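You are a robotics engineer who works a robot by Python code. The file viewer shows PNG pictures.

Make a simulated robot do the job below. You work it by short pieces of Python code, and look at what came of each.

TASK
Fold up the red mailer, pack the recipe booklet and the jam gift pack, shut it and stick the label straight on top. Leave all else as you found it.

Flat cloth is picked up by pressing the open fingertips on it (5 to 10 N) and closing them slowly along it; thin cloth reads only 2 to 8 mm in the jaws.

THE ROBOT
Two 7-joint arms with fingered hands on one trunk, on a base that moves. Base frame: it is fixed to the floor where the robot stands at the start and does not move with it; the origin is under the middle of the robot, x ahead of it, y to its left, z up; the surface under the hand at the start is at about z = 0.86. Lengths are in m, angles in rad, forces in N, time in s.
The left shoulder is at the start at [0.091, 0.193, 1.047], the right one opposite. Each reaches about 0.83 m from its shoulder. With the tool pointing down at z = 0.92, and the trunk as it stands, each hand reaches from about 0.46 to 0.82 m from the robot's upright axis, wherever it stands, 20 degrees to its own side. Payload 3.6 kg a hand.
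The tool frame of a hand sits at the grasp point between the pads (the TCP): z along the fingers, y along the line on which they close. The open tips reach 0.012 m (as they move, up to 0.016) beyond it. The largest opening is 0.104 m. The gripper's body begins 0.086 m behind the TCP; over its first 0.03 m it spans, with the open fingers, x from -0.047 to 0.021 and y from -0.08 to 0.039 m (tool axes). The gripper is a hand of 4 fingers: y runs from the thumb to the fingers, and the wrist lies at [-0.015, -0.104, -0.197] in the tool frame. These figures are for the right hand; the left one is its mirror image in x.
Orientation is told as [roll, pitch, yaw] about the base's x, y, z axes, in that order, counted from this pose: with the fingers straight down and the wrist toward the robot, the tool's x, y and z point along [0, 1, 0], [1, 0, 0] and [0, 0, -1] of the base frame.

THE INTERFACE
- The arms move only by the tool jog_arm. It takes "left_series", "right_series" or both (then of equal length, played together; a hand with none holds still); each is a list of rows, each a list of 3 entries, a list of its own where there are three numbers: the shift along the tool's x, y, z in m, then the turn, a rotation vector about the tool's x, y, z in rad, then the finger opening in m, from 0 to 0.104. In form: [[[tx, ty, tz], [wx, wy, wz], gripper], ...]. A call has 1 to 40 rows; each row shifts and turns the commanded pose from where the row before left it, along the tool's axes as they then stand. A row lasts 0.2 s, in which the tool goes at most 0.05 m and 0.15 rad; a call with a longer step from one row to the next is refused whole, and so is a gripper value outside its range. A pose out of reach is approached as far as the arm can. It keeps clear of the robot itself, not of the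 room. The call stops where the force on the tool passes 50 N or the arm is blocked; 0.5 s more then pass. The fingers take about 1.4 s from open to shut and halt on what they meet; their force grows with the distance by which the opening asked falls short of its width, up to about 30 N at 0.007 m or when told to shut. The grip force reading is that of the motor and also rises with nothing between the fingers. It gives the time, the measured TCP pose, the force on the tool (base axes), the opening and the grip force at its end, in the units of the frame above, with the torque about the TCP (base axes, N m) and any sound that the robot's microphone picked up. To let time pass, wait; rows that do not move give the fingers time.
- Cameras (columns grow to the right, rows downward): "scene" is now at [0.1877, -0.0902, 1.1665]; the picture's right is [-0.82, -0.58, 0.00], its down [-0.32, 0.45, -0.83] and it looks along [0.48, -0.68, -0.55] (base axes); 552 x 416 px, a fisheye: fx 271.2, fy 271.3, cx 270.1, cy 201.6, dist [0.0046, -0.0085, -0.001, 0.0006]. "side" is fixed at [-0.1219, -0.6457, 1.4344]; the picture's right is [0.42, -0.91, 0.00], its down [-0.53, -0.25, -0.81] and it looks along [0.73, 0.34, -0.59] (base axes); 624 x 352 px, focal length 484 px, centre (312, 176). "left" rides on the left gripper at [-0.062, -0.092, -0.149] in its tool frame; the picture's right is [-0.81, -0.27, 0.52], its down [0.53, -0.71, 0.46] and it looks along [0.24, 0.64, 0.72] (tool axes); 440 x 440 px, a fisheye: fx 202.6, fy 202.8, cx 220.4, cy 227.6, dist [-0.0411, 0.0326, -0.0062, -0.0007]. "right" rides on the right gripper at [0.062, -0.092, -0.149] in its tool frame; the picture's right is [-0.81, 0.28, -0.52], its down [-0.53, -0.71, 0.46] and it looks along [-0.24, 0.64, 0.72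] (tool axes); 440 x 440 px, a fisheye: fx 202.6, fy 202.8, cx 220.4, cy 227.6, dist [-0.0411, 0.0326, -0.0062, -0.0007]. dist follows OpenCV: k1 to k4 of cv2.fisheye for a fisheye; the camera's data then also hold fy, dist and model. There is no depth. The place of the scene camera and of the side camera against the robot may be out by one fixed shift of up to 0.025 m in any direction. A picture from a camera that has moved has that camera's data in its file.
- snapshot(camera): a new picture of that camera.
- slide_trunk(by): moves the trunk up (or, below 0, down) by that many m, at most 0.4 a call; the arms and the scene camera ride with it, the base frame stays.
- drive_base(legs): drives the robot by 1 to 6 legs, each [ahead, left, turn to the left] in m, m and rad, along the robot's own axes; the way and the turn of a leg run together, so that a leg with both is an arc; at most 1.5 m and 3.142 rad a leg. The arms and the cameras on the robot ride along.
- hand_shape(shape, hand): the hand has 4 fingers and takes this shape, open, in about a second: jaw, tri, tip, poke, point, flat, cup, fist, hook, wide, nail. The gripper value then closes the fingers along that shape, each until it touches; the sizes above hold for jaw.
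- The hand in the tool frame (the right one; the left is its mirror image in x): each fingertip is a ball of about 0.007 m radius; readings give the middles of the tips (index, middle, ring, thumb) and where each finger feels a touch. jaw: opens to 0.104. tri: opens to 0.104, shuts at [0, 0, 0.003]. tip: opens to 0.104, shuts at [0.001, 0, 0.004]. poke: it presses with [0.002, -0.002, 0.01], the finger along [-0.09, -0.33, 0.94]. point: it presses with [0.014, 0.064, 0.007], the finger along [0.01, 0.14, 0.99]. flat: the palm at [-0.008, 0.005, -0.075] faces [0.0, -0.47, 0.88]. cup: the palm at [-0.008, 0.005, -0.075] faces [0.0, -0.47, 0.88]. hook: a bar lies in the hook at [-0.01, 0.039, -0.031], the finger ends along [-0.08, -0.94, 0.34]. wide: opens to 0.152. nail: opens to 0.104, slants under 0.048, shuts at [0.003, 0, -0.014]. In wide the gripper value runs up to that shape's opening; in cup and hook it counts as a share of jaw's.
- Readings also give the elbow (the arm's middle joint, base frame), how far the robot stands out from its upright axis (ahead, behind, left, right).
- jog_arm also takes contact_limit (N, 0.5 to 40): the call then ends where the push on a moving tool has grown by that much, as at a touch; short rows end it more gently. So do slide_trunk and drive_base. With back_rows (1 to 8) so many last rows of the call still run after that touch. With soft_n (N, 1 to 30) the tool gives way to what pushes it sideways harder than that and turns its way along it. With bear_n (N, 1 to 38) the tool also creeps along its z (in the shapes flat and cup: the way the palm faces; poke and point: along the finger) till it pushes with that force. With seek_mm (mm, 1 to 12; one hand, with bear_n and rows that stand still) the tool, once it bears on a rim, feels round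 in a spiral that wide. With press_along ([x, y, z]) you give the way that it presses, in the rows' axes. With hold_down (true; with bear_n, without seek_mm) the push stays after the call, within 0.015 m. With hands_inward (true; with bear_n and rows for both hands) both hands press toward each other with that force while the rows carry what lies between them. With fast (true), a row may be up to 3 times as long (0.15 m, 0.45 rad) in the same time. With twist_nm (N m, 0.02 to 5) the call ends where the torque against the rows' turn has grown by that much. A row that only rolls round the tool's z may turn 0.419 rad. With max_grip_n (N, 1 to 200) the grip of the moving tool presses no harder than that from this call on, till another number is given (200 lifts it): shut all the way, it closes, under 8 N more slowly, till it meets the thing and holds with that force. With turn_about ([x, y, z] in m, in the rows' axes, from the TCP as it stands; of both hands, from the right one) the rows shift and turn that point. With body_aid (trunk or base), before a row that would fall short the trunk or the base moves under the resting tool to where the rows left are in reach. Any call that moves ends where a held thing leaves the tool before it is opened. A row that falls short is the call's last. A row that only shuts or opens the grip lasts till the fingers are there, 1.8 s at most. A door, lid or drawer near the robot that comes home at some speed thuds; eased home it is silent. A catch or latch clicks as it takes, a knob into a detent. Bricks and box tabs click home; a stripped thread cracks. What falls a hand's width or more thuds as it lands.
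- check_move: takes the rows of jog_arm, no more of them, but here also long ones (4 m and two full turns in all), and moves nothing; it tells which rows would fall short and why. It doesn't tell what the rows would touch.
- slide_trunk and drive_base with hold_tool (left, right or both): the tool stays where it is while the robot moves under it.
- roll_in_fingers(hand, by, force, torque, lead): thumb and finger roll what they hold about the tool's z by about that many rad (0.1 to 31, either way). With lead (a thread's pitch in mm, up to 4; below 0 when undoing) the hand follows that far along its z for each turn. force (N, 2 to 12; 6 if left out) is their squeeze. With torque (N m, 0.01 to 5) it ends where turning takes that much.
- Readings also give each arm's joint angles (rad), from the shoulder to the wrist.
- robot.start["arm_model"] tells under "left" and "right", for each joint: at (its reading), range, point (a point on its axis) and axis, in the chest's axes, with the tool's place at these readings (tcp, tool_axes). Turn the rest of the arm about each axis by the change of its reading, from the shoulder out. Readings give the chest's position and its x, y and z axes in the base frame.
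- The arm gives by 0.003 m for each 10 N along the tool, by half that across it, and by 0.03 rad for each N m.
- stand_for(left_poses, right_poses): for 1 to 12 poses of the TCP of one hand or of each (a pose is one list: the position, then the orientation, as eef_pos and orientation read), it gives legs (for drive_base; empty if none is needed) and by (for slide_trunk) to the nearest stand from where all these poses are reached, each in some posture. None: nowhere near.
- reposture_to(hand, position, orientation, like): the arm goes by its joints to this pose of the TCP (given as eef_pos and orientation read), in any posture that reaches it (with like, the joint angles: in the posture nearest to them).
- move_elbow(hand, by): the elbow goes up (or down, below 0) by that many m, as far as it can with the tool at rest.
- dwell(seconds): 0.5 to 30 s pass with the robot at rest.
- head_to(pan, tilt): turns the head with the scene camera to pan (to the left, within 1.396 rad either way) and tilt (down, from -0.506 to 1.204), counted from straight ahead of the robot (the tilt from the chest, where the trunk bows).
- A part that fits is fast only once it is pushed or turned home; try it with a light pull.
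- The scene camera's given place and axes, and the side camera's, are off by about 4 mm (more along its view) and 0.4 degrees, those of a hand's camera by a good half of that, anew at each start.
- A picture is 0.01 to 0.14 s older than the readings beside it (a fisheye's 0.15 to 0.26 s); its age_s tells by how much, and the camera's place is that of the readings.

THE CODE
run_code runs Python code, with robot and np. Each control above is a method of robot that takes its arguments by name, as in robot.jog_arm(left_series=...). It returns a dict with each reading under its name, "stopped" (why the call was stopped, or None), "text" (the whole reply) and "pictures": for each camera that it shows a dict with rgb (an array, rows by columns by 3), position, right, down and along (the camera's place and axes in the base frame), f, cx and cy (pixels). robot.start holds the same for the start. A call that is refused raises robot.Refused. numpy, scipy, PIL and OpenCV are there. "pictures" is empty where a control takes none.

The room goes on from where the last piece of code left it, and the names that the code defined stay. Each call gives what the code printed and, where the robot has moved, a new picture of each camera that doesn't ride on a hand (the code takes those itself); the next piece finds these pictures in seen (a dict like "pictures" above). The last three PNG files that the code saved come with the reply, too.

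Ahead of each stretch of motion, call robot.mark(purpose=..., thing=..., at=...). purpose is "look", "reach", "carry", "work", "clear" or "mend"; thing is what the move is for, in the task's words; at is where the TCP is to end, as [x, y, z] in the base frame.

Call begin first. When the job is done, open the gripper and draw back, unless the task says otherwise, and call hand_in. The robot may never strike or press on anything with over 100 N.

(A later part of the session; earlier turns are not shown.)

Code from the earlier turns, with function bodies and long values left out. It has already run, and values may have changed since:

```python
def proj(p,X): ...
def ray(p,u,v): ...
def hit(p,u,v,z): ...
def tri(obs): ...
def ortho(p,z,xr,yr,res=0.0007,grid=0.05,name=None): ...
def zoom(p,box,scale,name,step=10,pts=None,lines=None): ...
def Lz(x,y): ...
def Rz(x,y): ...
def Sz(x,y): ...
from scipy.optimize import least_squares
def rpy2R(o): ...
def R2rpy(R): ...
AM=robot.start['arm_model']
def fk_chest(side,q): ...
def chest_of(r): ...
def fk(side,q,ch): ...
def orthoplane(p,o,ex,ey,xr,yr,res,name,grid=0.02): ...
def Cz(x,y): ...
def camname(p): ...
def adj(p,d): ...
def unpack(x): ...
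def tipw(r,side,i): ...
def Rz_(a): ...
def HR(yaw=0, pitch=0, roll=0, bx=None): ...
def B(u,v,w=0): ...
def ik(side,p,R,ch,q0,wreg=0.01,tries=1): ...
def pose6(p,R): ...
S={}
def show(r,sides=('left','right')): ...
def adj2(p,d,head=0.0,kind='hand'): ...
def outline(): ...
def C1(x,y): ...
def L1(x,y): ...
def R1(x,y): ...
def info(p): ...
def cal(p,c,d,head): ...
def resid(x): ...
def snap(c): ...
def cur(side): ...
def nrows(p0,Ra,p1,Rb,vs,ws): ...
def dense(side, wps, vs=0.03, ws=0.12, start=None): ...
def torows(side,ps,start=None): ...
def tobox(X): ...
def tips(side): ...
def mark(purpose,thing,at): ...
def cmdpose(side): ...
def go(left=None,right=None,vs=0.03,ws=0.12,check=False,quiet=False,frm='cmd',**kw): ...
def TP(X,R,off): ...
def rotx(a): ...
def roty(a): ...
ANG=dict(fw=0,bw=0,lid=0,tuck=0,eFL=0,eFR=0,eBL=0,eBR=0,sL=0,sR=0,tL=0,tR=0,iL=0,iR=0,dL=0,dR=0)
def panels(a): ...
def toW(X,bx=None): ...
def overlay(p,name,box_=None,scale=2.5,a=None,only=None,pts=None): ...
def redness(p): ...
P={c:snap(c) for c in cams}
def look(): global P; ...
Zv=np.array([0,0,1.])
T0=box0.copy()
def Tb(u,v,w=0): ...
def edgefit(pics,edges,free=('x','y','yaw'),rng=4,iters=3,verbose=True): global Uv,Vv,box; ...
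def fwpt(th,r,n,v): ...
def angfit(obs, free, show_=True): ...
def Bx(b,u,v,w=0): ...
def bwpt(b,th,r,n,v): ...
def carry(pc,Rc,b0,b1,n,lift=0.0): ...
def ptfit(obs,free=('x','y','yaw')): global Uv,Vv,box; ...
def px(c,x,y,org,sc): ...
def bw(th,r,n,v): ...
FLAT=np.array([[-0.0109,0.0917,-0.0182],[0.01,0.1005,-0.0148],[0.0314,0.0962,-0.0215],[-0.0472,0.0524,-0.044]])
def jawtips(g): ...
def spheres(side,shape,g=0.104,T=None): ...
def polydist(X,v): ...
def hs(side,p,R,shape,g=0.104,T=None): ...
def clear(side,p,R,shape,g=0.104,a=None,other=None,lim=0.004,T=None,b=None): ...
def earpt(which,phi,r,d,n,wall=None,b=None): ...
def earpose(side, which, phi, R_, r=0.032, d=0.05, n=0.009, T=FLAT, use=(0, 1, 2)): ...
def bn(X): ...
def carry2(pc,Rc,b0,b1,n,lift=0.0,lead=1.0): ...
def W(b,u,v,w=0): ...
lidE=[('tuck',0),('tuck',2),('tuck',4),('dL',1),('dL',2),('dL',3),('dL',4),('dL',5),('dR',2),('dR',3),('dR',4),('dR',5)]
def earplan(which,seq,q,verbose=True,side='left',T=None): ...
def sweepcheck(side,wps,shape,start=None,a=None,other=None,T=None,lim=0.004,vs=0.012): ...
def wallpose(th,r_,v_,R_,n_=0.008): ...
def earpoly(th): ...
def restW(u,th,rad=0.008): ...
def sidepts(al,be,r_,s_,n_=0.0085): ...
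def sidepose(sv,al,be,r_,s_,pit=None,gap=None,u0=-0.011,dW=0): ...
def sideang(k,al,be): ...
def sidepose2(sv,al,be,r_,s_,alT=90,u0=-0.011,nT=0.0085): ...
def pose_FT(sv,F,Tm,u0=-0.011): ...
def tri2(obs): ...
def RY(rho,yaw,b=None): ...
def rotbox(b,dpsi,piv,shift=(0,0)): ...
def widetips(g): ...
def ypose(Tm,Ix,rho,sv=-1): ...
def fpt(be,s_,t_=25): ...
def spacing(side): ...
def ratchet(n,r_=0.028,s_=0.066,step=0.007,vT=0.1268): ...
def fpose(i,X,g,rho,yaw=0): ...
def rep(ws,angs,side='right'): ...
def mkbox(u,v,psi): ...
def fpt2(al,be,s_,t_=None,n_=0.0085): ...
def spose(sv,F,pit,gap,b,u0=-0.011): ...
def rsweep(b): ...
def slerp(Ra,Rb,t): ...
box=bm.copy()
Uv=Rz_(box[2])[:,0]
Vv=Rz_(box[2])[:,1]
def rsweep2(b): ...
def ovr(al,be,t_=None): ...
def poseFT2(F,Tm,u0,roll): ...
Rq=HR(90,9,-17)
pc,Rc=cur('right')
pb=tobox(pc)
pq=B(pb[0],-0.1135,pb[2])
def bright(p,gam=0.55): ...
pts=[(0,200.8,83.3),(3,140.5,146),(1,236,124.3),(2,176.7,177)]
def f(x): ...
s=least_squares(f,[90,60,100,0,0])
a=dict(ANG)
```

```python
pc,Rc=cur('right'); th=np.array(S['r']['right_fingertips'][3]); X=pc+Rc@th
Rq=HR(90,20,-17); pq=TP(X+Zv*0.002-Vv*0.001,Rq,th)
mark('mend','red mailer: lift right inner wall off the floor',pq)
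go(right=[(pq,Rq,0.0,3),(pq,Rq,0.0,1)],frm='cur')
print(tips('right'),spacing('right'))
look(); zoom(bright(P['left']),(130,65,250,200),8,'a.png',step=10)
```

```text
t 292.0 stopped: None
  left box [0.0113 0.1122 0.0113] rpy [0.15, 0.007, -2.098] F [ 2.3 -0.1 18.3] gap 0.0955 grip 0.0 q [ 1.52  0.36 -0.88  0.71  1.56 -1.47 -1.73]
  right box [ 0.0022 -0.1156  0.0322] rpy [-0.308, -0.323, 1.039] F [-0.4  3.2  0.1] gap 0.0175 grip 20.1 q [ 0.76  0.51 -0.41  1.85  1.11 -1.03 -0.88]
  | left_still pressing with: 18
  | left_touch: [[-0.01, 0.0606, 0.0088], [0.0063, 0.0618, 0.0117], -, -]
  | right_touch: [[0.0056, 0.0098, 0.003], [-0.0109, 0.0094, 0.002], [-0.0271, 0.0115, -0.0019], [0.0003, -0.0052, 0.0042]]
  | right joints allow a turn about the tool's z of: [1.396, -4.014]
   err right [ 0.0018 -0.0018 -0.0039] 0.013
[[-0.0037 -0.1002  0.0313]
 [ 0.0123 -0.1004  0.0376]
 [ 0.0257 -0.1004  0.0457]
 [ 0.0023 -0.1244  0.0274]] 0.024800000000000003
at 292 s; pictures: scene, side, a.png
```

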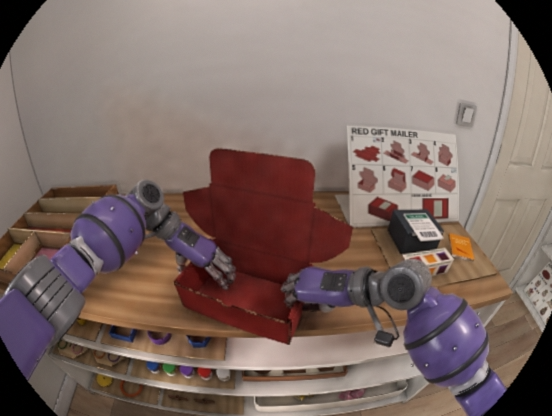

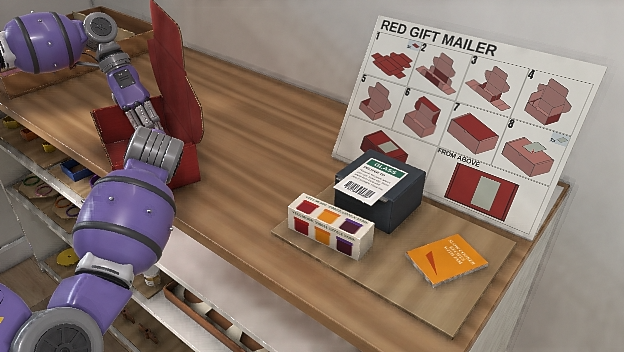

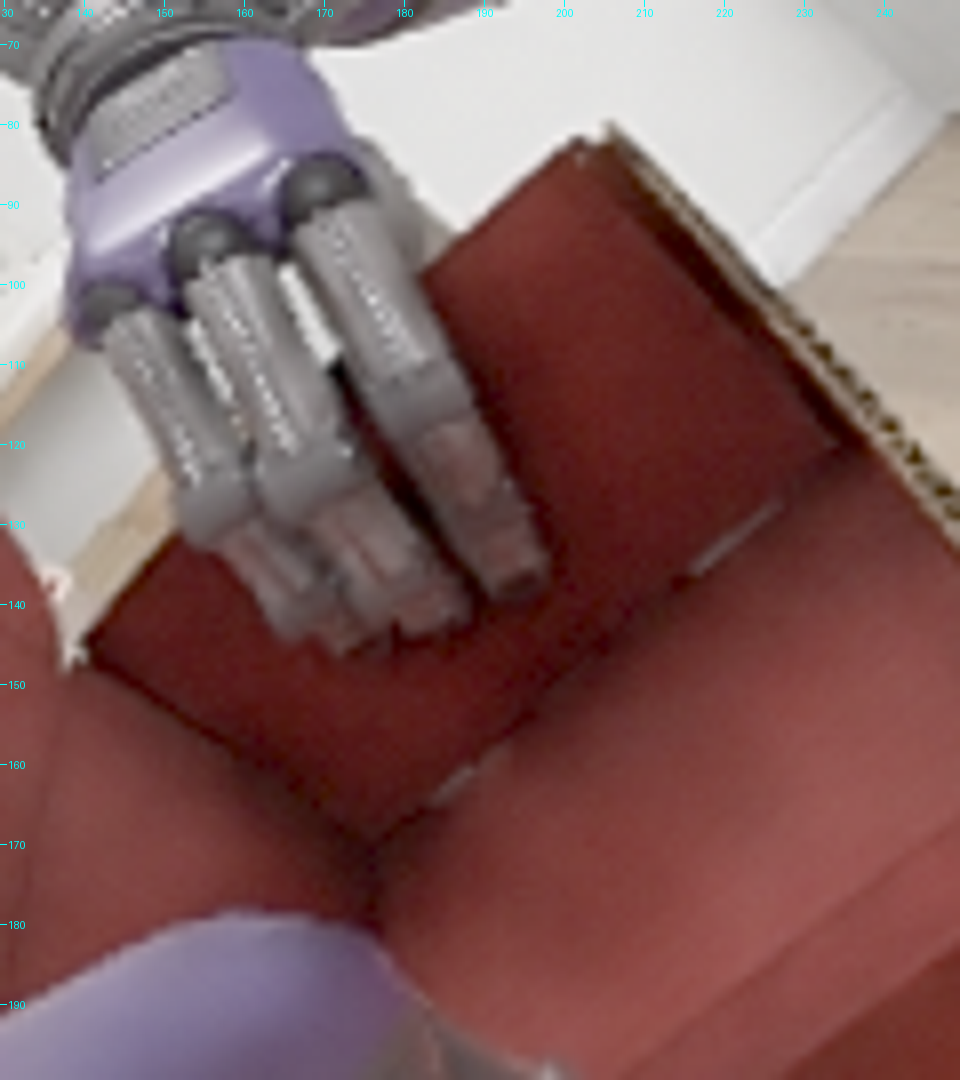

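```python
pc,Rc=cur('right'); th=np.array(S['r']['right_fingertips'][3]); X=pc+Rc@th
Rq=HR(90,22,-18); pq=TP(X+Zv*0.001-Vv*0.002,Rq,th)
mark('work','red mailer: press right inner wall out against the ears',pq)
go(right=[(pq,Rq,0.0,2),(pq,Rq,0.0,1)],frm='cur')
print(tips('right'),spacing('right'))
look(); zoom(bright(P['left']),(130,65,250,200),8,'a.png',step=10)
```

```text
t 293.8 stopped: None
  left box [0.0114 0.1116 0.011 ] rpy [0.151, 0.006, -2.104] F [-1.1 -2.2 17.8] gap 0.0961 grip 0.2 q [ 1.52  0.36 -0.88  0.71  1.56 -1.47 -1.74]
  right box [ 0.0027 -0.1163  0.034 ] rpy [-0.335, -0.347, 1.055] F [ 0.6  4.9 -1.7] gap 0.0142 grip 19.7 q [ 0.74  0.52 -0.39  1.86  1.14 -1.   -0.92]
  | left_still pressing with: 18
  | left_touch: [[-0.0094, 0.0594, 0.0094], [0.006, 0.0628, 0.0112], -, -]
  | right_touch: [[0.0098, 0.0235, -0.0504], [-0.0108, 0.0072, 0.0021], [-0.0271, 0.0097, -0.0026], [0.0015, -0.0061, 0.002]]
  | right joints allow a turn about the tool's z of: [1.222, -4.189]
   err right [0.0008 0.0015 0.0004] 0.02
[[-0.0043 -0.1031  0.034 ]
 [ 0.0125 -0.1032  0.0395]
 [ 0.0263 -0.1037  0.0478]
 [ 0.003  -0.125   0.029 ]] 0.023
at 294 s; pictures: scene, side, a.png
```

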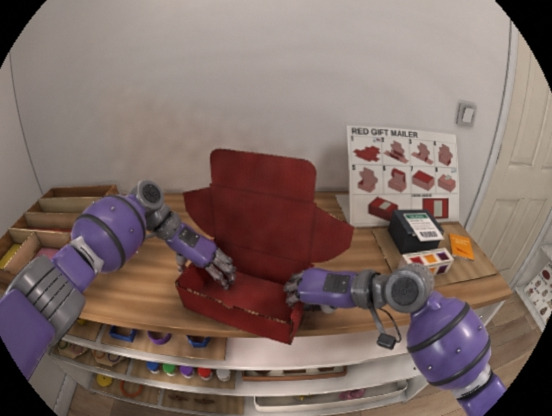

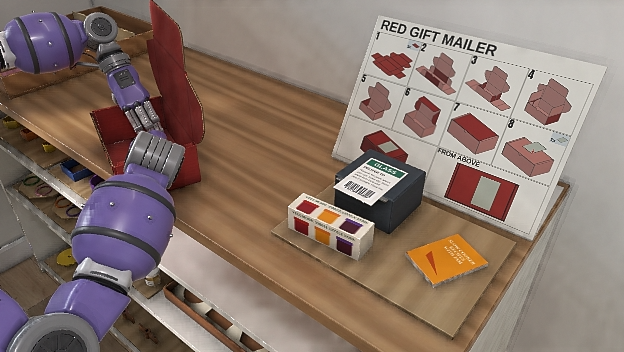

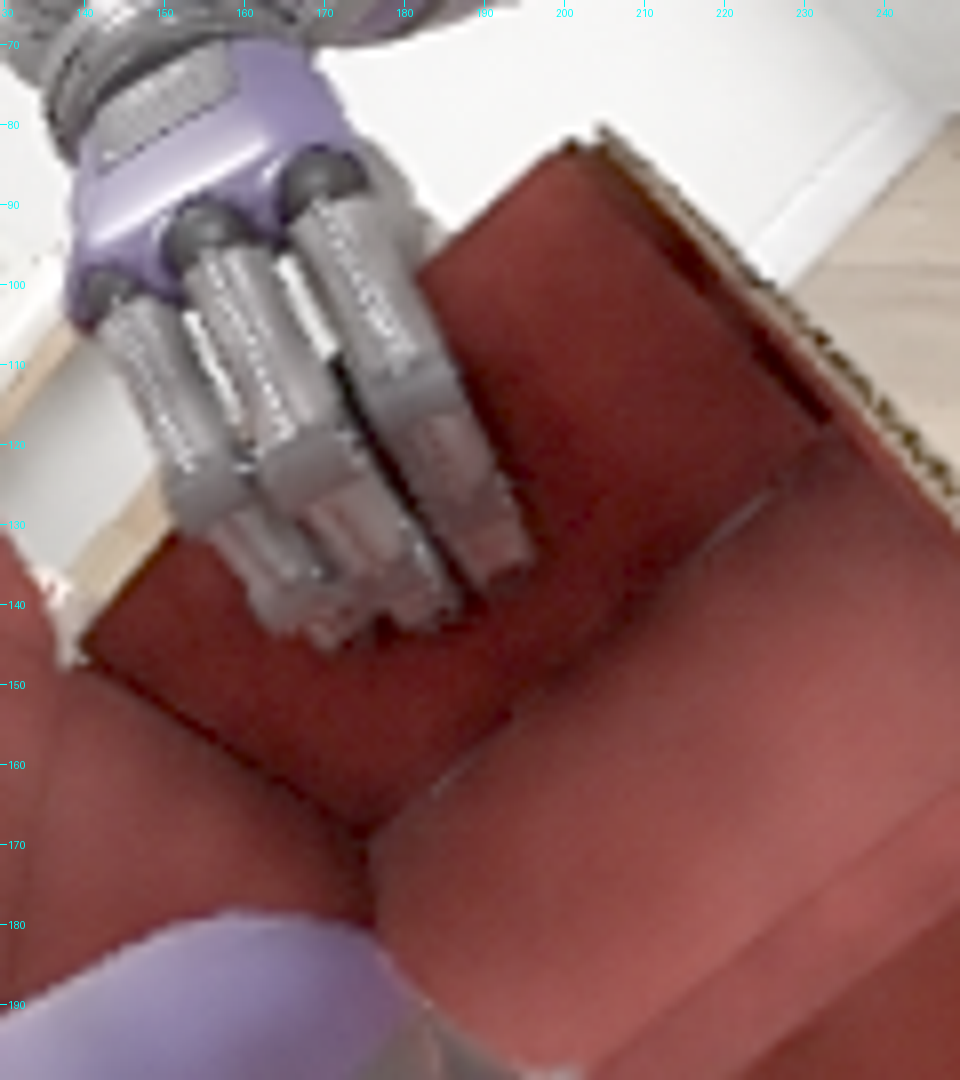

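```python
pc,Rc=cur('right')
Rq=HR(90,11,-21); pq=B(0.004,-0.1145,0.031)
mark('work','red mailer: press right wall top down till the tabs click',B(0.008,-0.115,0.016))
go(right=[(pq,Rq,0.0,3),(pq,Rq,0.0,1)],frm='cur')
print(tips('right'),spacing('right'))
look(); zoom(bright(P['left']),(130,65,250,200),8,'a.png',step=10)
```

```text
t 295.5 stopped: None
  left box [0.0102 0.1117 0.0113] rpy [0.15, 0.007, -2.107] F [-1.9 -2.  18.2] gap 0.0957 grip 0.1 q [ 1.52  0.35 -0.88  0.7   1.56 -1.47 -1.74]
  right box [ 0.0021 -0.1191  0.034 ] rpy [-0.374, -0.203, 1.027] F [-0.5 -2.2  0.2] gap 0.0121 grip 19.7 q [ 0.79  0.5  -0.46  1.91  0.93 -1.1  -0.77]
  | left_still pressing with: 18
  | left_touch: [[-0.0092, 0.0586, 0.0091], [0.0081, 0.0618, 0.0122], -, -]
  | right_touch: [[0.0069, 0.0058, 0.0026], [-0.0109, 0.0063, 0.0009], [-0.0266, 0.0066, -0.0017], [0.0011, -0.0033, 0.0024]]
  | right joints allow a turn about the tool's z of: [1.222, -3.84]
   err right [-0.0019 -0.0046  0.003 ] 0.029
[[-0.0043 -0.1079  0.0315]
 [ 0.0121 -0.107   0.0385]
 [ 0.0259 -0.1063  0.0471]
 [ 0.0026 -0.1269  0.0314]] 0.019549999999999998
at 296 s; pictures: scene, side, a.png
```

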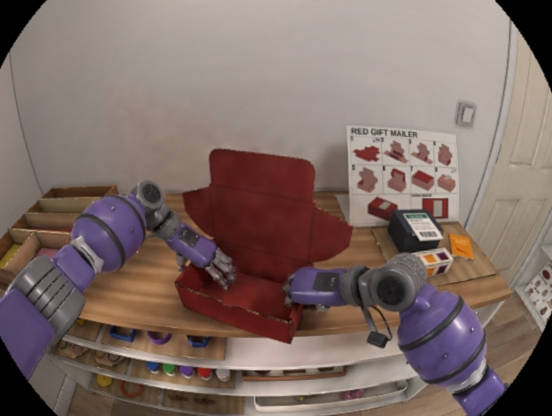

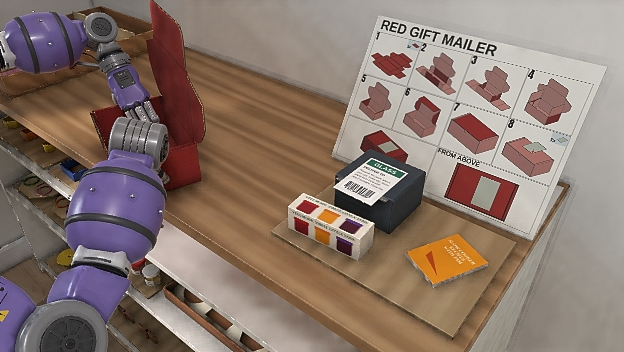

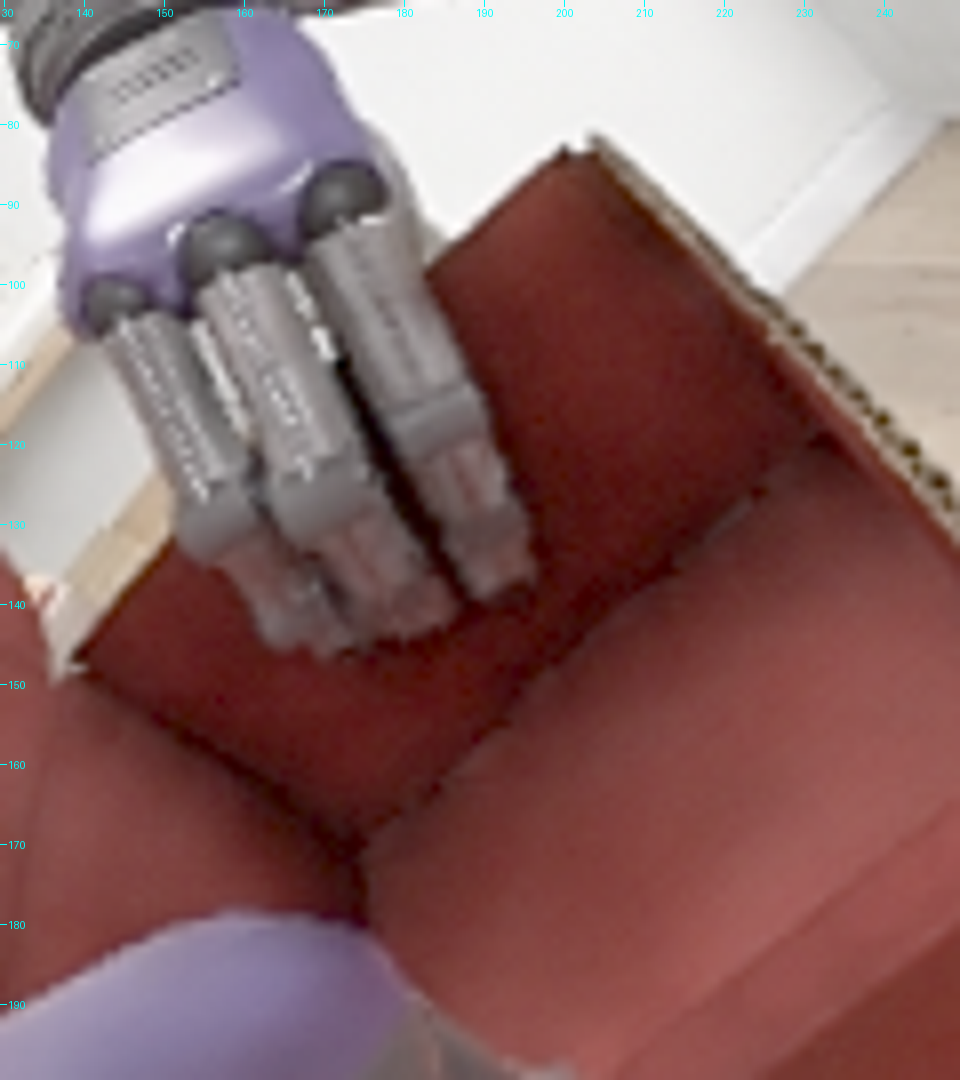

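```python
pc,Rc=cur('right')
Rq=HR(90,10.5,-21); pq=B(0.008,-0.118,0.024)
go(right=[(pq,Rq,0.0,3),(pq,Rq,0.0,5)],frm='cur',max_grip_n=12,bear_n=26,press_along=list(Rc.T@-Zv))
print(tips('right'),spacing('right'))
look(); zoom(bright(P['left']),(130,65,250,200),8,'a.png',step=10)
```

```text
t 300.0 stopped: None
  left box [0.0112 0.1124 0.012 ] rpy [0.154, 0.009, -2.097] F [ 2.5  0.1 18.4] gap 0.0954 grip 0.1 q [ 1.52  0.35 -0.88  0.7   1.56 -1.46 -1.74]
  right box [ 0.0074 -0.1166  0.0158] rpy [-0.378, -0.19, 1.005] F [-4.5 -5.6 23.9] gap 0.0106 grip 11.8 q [ 0.79  0.49 -0.48  1.86  0.89 -1.06 -0.78]
  | left_mean force: [0.46, -0.91, 17.74]
  | left_still pressing with: 18
  | left_touch: [[-0.0085, 0.0591, 0.0098], [0.0072, 0.0616, 0.0117], -, -]
  | right_mean force: [-6.79, -3.13, 19.53]
  | right_touch: [[0.0056, 0.0053, 0.0018], [-0.0111, 0.0056, 0.0023], [-0.0287, 0.007, -0.0019], [-0.001, -0.0041, 0.003]]
  | right joints allow a turn about the tool's z of: [1.047, -3.84]
  | heard: click, click
   err right [-0.0006  0.0014 -0.0082] 0.02
[[ 0.0033 -0.1067  0.0133]
 [ 0.018  -0.1054  0.0192]
 [ 0.0323 -0.1047  0.03  ]
 [ 0.0103 -0.1248  0.0127]] 0.019000000000000003
at 301 s; pictures: scene, side, a.png
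```

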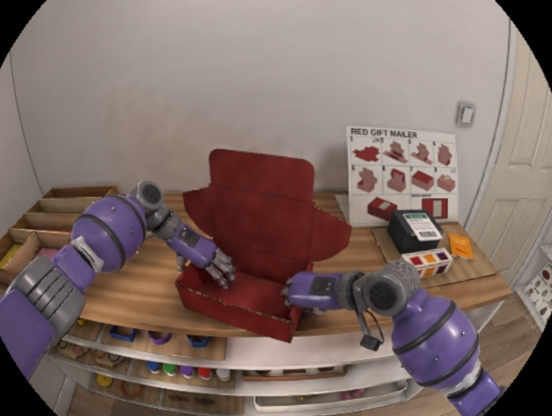

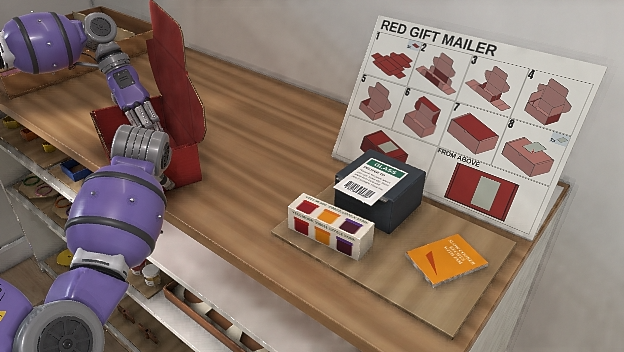

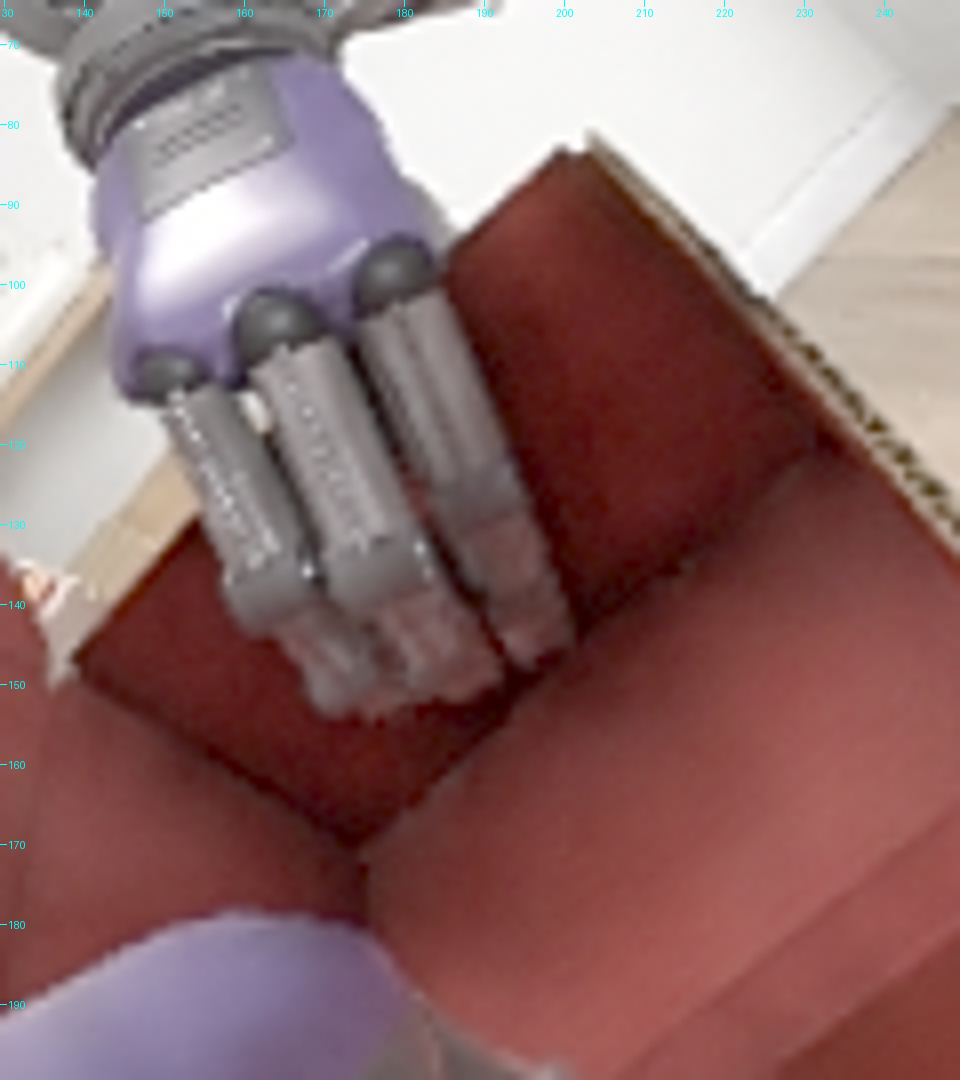

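```python
ANG.update({'sR':90,'tR':90,'iR':90,'eFR':90,'eBR':90})
look()
edgefit([P['scene'],P['side']],lidE,('x','y','yaw','bw'),rng=4)
zoom(P['side'],(270,130,510,310),5,'a.png',step=10)
zoom(P['scene'],(370,195,500,300),9,'b.png',step=10)
zoom(P['side'],(320,10,620,250),4,'c.png',step=0)
```

```text
fit {'x': -2.7, 'y': 1.2, 'yaw': 1.3, 'bw': 87.3} n 191 med 0.41 bench [-0.0984  0.0388] yaw -21.1
at 303 s; pictures: a.png, b.png, c.png
```

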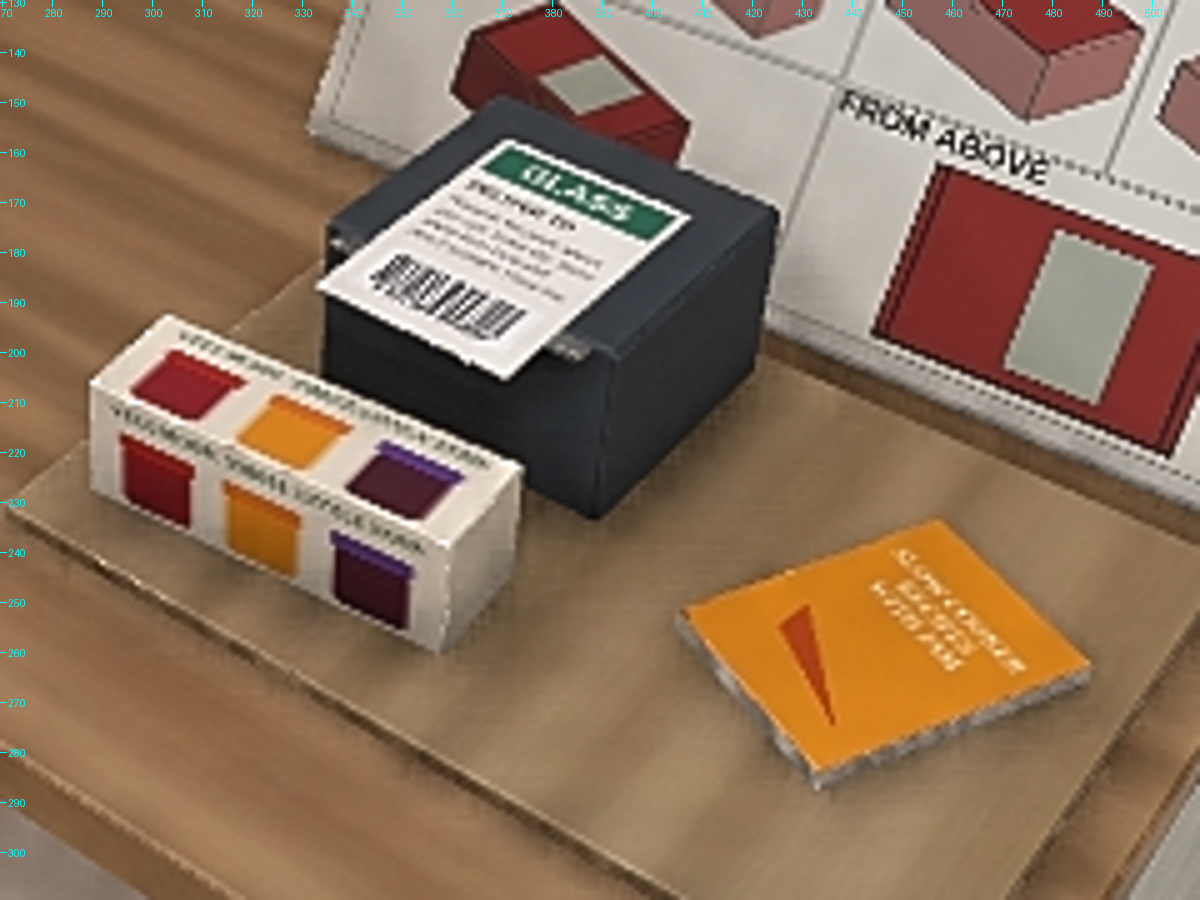

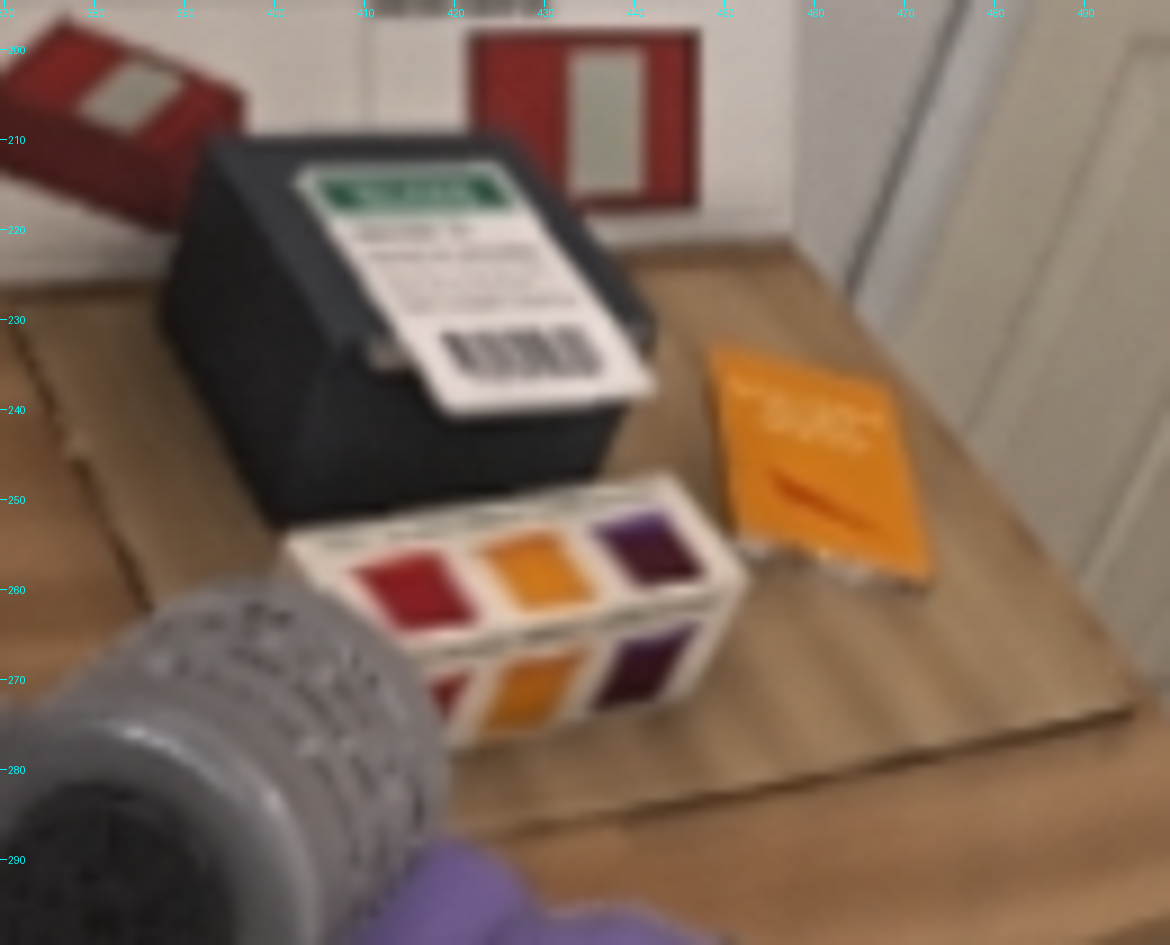

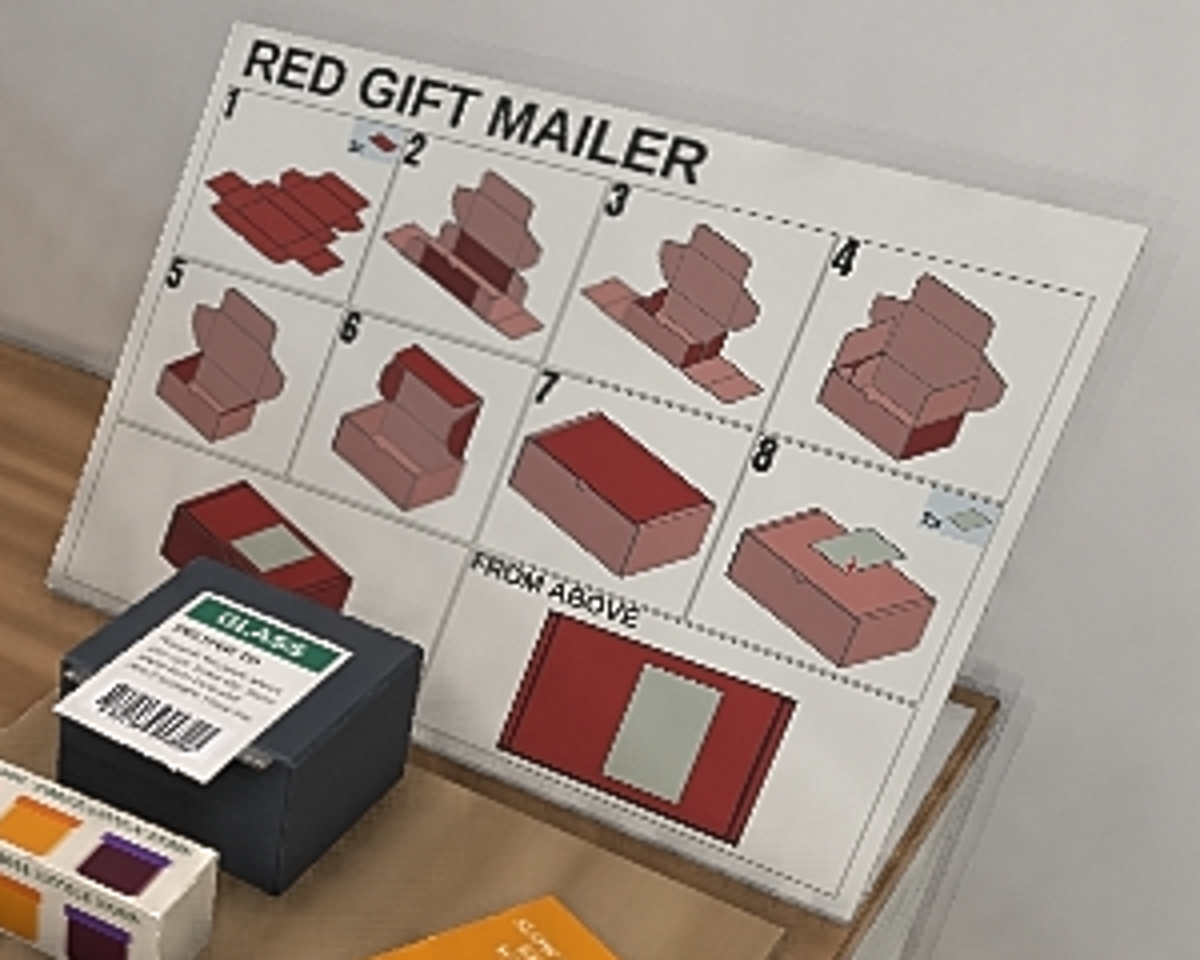

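```python
sd=lambda x,y:px(0,x,y,(270,130),5); sc_=lambda x,y:px(0,x,y,(370,195),9)
def tri3(obs):
    s=least_squares(lambda X:np.concatenate([proj(p,X)-np.array(uv) for p,uv in obs]),Tb(0,-0.4,0.03)); return s.x,s.fun.round(1)
PG=dict(P)
GO={}
for n,a,b in [('bkFL',(682,611),(737,535)),('bkBL',(938,520),(710,343)),('bkBR',(1091,663),(890,385)),('bkFR',(816,771),(935,580)),
 ('jmBL',(167,314),(285,540)),('jmBR',(524,467),(668,472)),('jmFR',(448,545),(750,578)),('jmFRb',(442,653),(690,697)),
 ('lbBL',(507,139),(297,167)),('lbBR',(692,217),(503,160)),('lbFR',(505,380),(660,388)),('lbFL',(318,287),(445,418)),
 ('dsBL',(502,95),(215,140)),('dsBR',(779,210),(505,132)),('dsFR',(612,360),(655,318)),('dsFL',(328,222),(340,345)),('matFL',(8,512),None)]:
    if b is None: continue
    X,res=tri3([(P['side'],sd(*a)),(P['scene'],sc_(*b))]); GO[n]=X; print(n,bn(X).round(4),res)
print(Tb(0,0))
for n,a,z in [('bkFL',(682,611),0.874),('bkBL',(938,520),0.874),('bkBR',(1091,663),0.874),('bkFR',(816,771),0.874),('bkFRb',(818,787),0.865),('bkBRb',(1089,678),0.865),('jmFLb',(91,488),0.865),('jmFRb',(442,653),0.865),('jmBRb',(516,572),0.865),('dsFRb',(596,520),0.865),('dsBRb',(757,368),0.865)]:
    print(n,bn(hit(P['side'],*sd(*a),z)).round(4))
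```

```text
bkFL [-0.005  -0.5227  0.015 ] [-0.   0.  -0.  -0.1]
bkBL [ 0.086  -0.5684  0.0166] [ 0.1 -0.3  0.1  0.6]
bkBR [ 0.0539 -0.6347  0.0174] [ 0.1 -0.3  0.1  0.6]
bkFR [-0.0399 -0.5882  0.0166] [ 0.1 -0.1  0.   0.2]
jmBL [-0.0293 -0.3279  0.0553] [-0.1  0.1 -0.  -0.2]
jmBR [-0.018  -0.4673  0.0553] [ 0.1 -0.2  0.1  0.3]
jmFR [-0.0648 -0.4695  0.0563] [-0.   0.  -0.  -0.1]
jmFRb [-0.0642 -0.4702  0.0094] [-0.   0.  -0.  -0.1]
lbBL [ 0.1004 -0.3811  0.0846] [ 0.2 -0.5  0.1  0.8]
lbBR [ 0.0985 -0.4583  0.0858] [ 0.2 -0.6  0.1  1. ]
lbFR [-0.0135 -0.4549  0.0824] [ 0.2 -0.4  0.1  0.7]
lbFL [-0.0119 -0.379   0.0807] [-0.2  0.4 -0.1 -0.6]
dsBL [ 0.1249 -0.3627  0.0825] [-0.   0.1 -0.  -0.2]
dsBR [ 0.1272 -0.477   0.0802] [ 0.  -0.1  0.   0.2]
dsFR [ 0.0197 -0.4746  0.0802] [ 0.3 -0.6  0.1  1.1]
dsFL [ 0.0204 -0.3595  0.0812] [-0.   0.1 -0.  -0.1]
[ 0.5803007  -0.05262756  0.8628    ]
bkFL [-0.0013 -0.5211  0.0112]
bkBL [ 0.0913 -0.5668  0.0112]
bkBR [ 0.0599 -0.6335  0.0112]
bkFR [-0.0353 -0.5866  0.0112]
bkFRb [-0.0326 -0.5873  0.0022]
bkBRb [ 0.0628 -0.6337  0.0022]
jmFLb [-0.0695 -0.3263  0.0022]
jmFRb [-0.0581 -0.4666  0.0022]
jmBRb [-0.0115 -0.4647  0.0022]
dsFRb [ 0.0273 -0.4722  0.0022]
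dsBRb [ 0.1362 -0.4752  0.0022]
at 303 s; pictures: none, as the robot has not moved
```

```python
print(FLAT, jawtips(0.085)); print(AM['right']['range'],AM['left']['range'])
print(S['r']['text'])
CH=chest_of(S['r'])
def iks(side,p,R,shift,q0=None,tries=1):
    d=Rz_(T0[2])@np.array([shift[0],shift[1],shift[2] if len(shift)>2 else 0])
    q0=np.array(S['r'][side+'_joint angles']) if q0 is None else q0
    q,e,er,m,pts=ik(side,p-d,R,CH,q0,tries=tries); return q,e,er,m
for sh in [(0,-0.2),(0.05,-0.2),(0.08,-0.2),(0.12,-0.2),(0.05,-0.3),(0.08,-0.3),(0.12,-0.3)]:
    o=[]
    for n,side,p_,R_ in [('bk','right',Tb(0.024,-0.5785,0.012),HR(63.5,0,0,T0)),('bkin','right',Tb(0,-0.1,0.012),HR(90,0,0,T0)),('jam','left',Tb(-0.047,-0.39,0.035),HR(4.6,5,-30,T0)),('jamin','left',Tb(0,-0.1,0.045),HR(0,5,-30,T0))]:
        q,e,er,m=iks(side,p_,R_,sh); o.append('%s e%.3f m%.2f el%.2f'%(n,e,m,q[3]))
    print(sh,' | '.join(o))
print(HR(0,0,-30,T0)[:,2]@Rz_(T0[2]))
```

```text
[[-0.0109  0.0917 -0.0182]
 [ 0.01    0.1005 -0.0148]
 [ 0.0314  0.0962 -0.0215]
 [-0.0472  0.0524 -0.044 ]] [[-0.006   0.05    0.004 ]
 [ 0.011   0.05    0.004 ]
 [ 0.028   0.05    0.    ]
 [ 0.     -0.05    0.0025]]
[[-1.15192, 2.96706], [-0.40143, 2.56563], [-2.56563, 2.56563], [0.03491, 2.51327], [-2.86234, 2.86234], [-2.00713, 2.00713], [-3.00197, 3.00197]] [[-1.15192, 2.96706], [-0.40143, 2.56563], [-2.56563, 2.56563], [0.03491, 2.51327], [-2.86234, 2.86234], [-2.00713, 2.00713], [-3.00197, 3.00197]]
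time_s: 300.0
left_eef_pos: [0.5723, 0.0922, 0.8748]
left_orientation: [0.154, 0.009, -2.097]
left_wrist_force: [2.1, -1.4, 18.4]
left_mean force: [0.46, -0.91, 17.74]
left_still pressing with: 18
left_torque: [-0.86, 0.62, 0.1]
left_finger_gap: 0.0954
left_grip_force: 0.1
left_shape: jaw
left_fingertips: [[-0.0063, 0.0536, 0.0044], [0.0103, 0.0593, 0.0042], [0.0281, 0.0607, -0.0003], [-0.0002, -0.0604, 0.0009]]
left_touch: [[-0.0085, 0.0591, 0.0098], [0.0072, 0.0616, 0.0117], -, -]
left_joint angles: [1.517, 0.354, -0.88, 0.7, 1.56, -1.464, -1.737]
left_elbow: [0.3463, 0.2961, 1.0958]
right_eef_pos: [0.4344, -0.0907, 0.8786]
right_orientation: [-0.378, -0.19, 1.005]
right_wrist_force: [-6.9, -1.9, 23.9]
right_mean force: [-6.79, -3.13, 19.53]
right_torque: [0.2, 0.36, -0.02]
right_finger_gap: 0.0106
right_grip_force: 11.8
right_shape: jaw
right_fingertips: [[0.0048, 0.0095, 0.0028], [-0.011, 0.0109, 0.0029], [-0.0283, 0.0128, -0.0017], [-0.0017, -0.0088, 0.0023]]
right_touch: [[0.0056, 0.0053, 0.0018], [-0.0111, 0.0056, 0.0023], [-0.0287, 0.007, -0.0019], [-0.001, -0.0041, 0.003]]
right_joint angles: [0.789, 0.487, -0.48, 1.861, 0.892, -1.063, -0.78]
right_elbow: [0.0464, -0.252, 0.9638]
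right joints allow a turn about the tool's z of: [1.047, -3.84]
trunk travel left (down, up): [-0.446, 0.09]
robot x, y, heading: [-0.0506, 0.1122, -0.258]
stands out: [0.66, 0.26, 0.362, 0.401]
chest position: [-0.0151, 0.101, 1.2245]
chest axes: [[0.887, -0.2324, -0.399], [0.2536, 0.9673, 0.0005], [0.3859, -0.1016, 0.9169]]
head pan, tilt: [-0.002, 0.552]
heard: click, click
(0, -0.2) bk e0.032 m0.16 el0.20 | bkin e0.026 m0.16 el0.20 | jam e0.000 m0.29 el1.16 | jamin e0.000 m0.74 el1.39
(0.05, -0.2) bk e0.012 m0.17 el0.20 | bkin e0.003 m0.17 el0.22 | jam e0.000 m0.31 el1.40 | jamin e0.000 m0.69 el1.65
(0.08, -0.2) bk e0.000 m0.26 el0.30 | bkin e0.000 m0.33 el0.71 | jam e0.000 m0.32 el1.53 | jamin e0.000 m0.64 el1.78
(0.12, -0.2) bk e0.000 m0.55 el0.86 | bkin e0.000 m0.44 el1.07 | jam e0.000 m0.33 el1.67 | jamin e0.000 m0.57 el1.95
(0.05, -0.3) bk e0.000 m0.59 el0.62 | bkin e0.022 m0.02 el0.20 | jam e0.000 m0.40 el1.67 | jamin e0.000 m0.82 el1.58
(0.08, -0.3) bk e0.000 m0.62 el0.94 | bkin e0.009 m0.00 el0.21 | jam e0.000 m0.40 el1.79 | jamin e0.000 m0.77 el1.71
(0.12, -0.3) bk e0.000 m0.64 el1.22 | bkin e0.000 m0.17 el0.65 | jam e0.000 m0.40 el1.93 | jamin e0.000 m0.63 el1.88
[-3.09019267e-19 -5.00000000e-01 -8.66025404e-01]
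at 303 s; pictures: none, as the robot has not moved
```

```python
ANG['bw']=88.0
b1=mkbox(-0.025,-0.03,2.5)
pcR,RcR=cur('right'); pcL,RcL=cur('left')
RW=[(pcR+Zv*0.002,RcR,0.0,1),(pcR+Zv*0.002,RcR,0.0,3)]+carry2(pcR+Zv*0.002,RcR,box,b1,9)
LW=[(pcL+Zv*0.045-Uv*0.004,RcL,0.104,2),(pcL+Zv*0.105-Uv*0.02,HR(-78,3,8),0.104,2),(Tb(-0.17,0.15,0.19),HR(-35,12,0,T0),0.07,7)]
D=dense('left',LW,0.03,0.12,cur('left')); bs=[box]*4+S['bs']
for i,(p_,R_,g_) in enumerate(D):
    print(i,bn(p_).round(3),clear('left',p_,R_,'jaw',g_,b=bs[min(i,len(bs)-1)],lim=0.008))
go(left=LW,right=RW,check=True,frm='cur')
```

```text
0 [-0.045  0.139  0.034] 
1 [-0.047  0.14   0.057] 
2 [-0.054  0.143  0.087] 
3 [-0.062  0.146  0.117] 
4 [-0.077  0.146  0.127] 
5 [-0.093  0.147  0.138] 
6 [-0.108  0.148  0.148] 
7 [-0.124  0.148  0.159] 
8 [-0.139  0.149  0.169] 
9 [-0.155  0.149  0.18 ] 
10 [-0.17  0.15  0.19] 
13 rows: every row is in reach
left
at 305 s; pictures: scene, side
```

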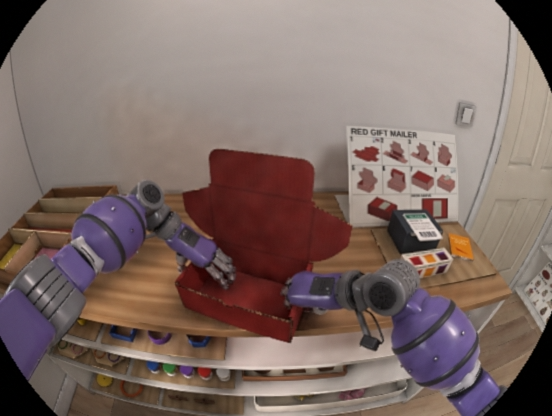

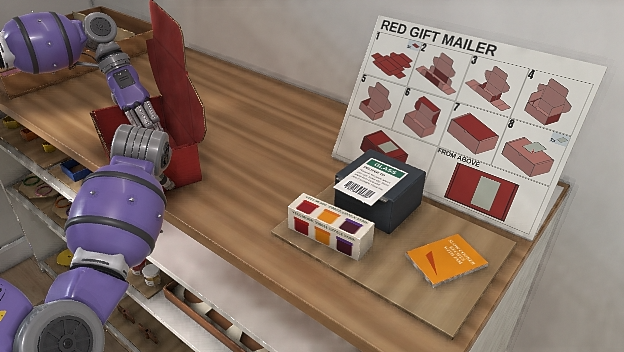

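```python
LW=[(pcL+Zv*0.045-Uv*0.004,RcL,0.104,2),(pcL+Zv*0.105-Uv*0.02,HR(-78,3,8),0.104,2),(Tb(-0.21,0.32,0.18),HR(-25,10,-5,T0),0.066,9)]
mark('carry','red mailer: slide square onto the bench',RW[-1][0])
go(left=LW,right=RW,frm='cur',max_grip_n=20)
box=mkbox(-0.025,-0.03,0); Uv=Rz_(box[2])[:,0]; Vv=Rz_(box[2])[:,1]
look()
edgefit([P['scene'],P['side']],lidE,('x','y','yaw','bw'),rng=7)
edgefit([P['scene'],P['side']],lidE,('x','y','yaw','bw'),rng=3)
overlay(P['scene'],'a.png',(180,120,420,360),4); overlay(P['side'],'b.png',(100,0,340,240),4)
```

```text
t 308.2 stopped: None
  left box [-0.2062  0.2192  0.1751] rpy [-0.052, -0.157, -0.672] F [ 0.5 -0.3  0.7] gap 0.0657 grip 0.0 q [ 0.85  1.77 -0.56  2.16  1.64 -0.58  0.1 ]
  right box [ 0.149  -0.1384  0.0166] rpy [-0.376, -0.18, 1.416] F [-6.2  0.6 19.2] gap 0.0091 grip 20.1 q [ 1.35  0.36 -0.5   0.79  1.46 -1.32 -1.79]
  | right_touch: [[0.0069, 0.0069, 0.0024], [-0.011, 0.0062, 0.0018], [-0.0268, 0.006, -0.0015], [0.0002, -0.0033, 0.001]]
  | left joints allow a turn about the tool's z of: [3.142, 0.0]
  | right joints allow a turn about the tool's z of: [4.014, -0.349]
   err left [-0.0008 -0.003  -0.0049] 0.04
   err right [ 0.0013  0.0021 -0.0012] 0.01
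fit {'x': 13.7, 'y': -7.8, 'yaw': -4.1, 'bw': 88.2} n 168 med 0.9 bench [-0.0098 -0.0342] yaw -2.4
fit {'x': -0.4, 'y': 0.4, 'yaw': -0.2, 'bw': 88.1} n 159 med 0.77 bench [-0.0103 -0.034 ] yaw -2.5
at 308 s; pictures: scene, side, a.png, b.png
```

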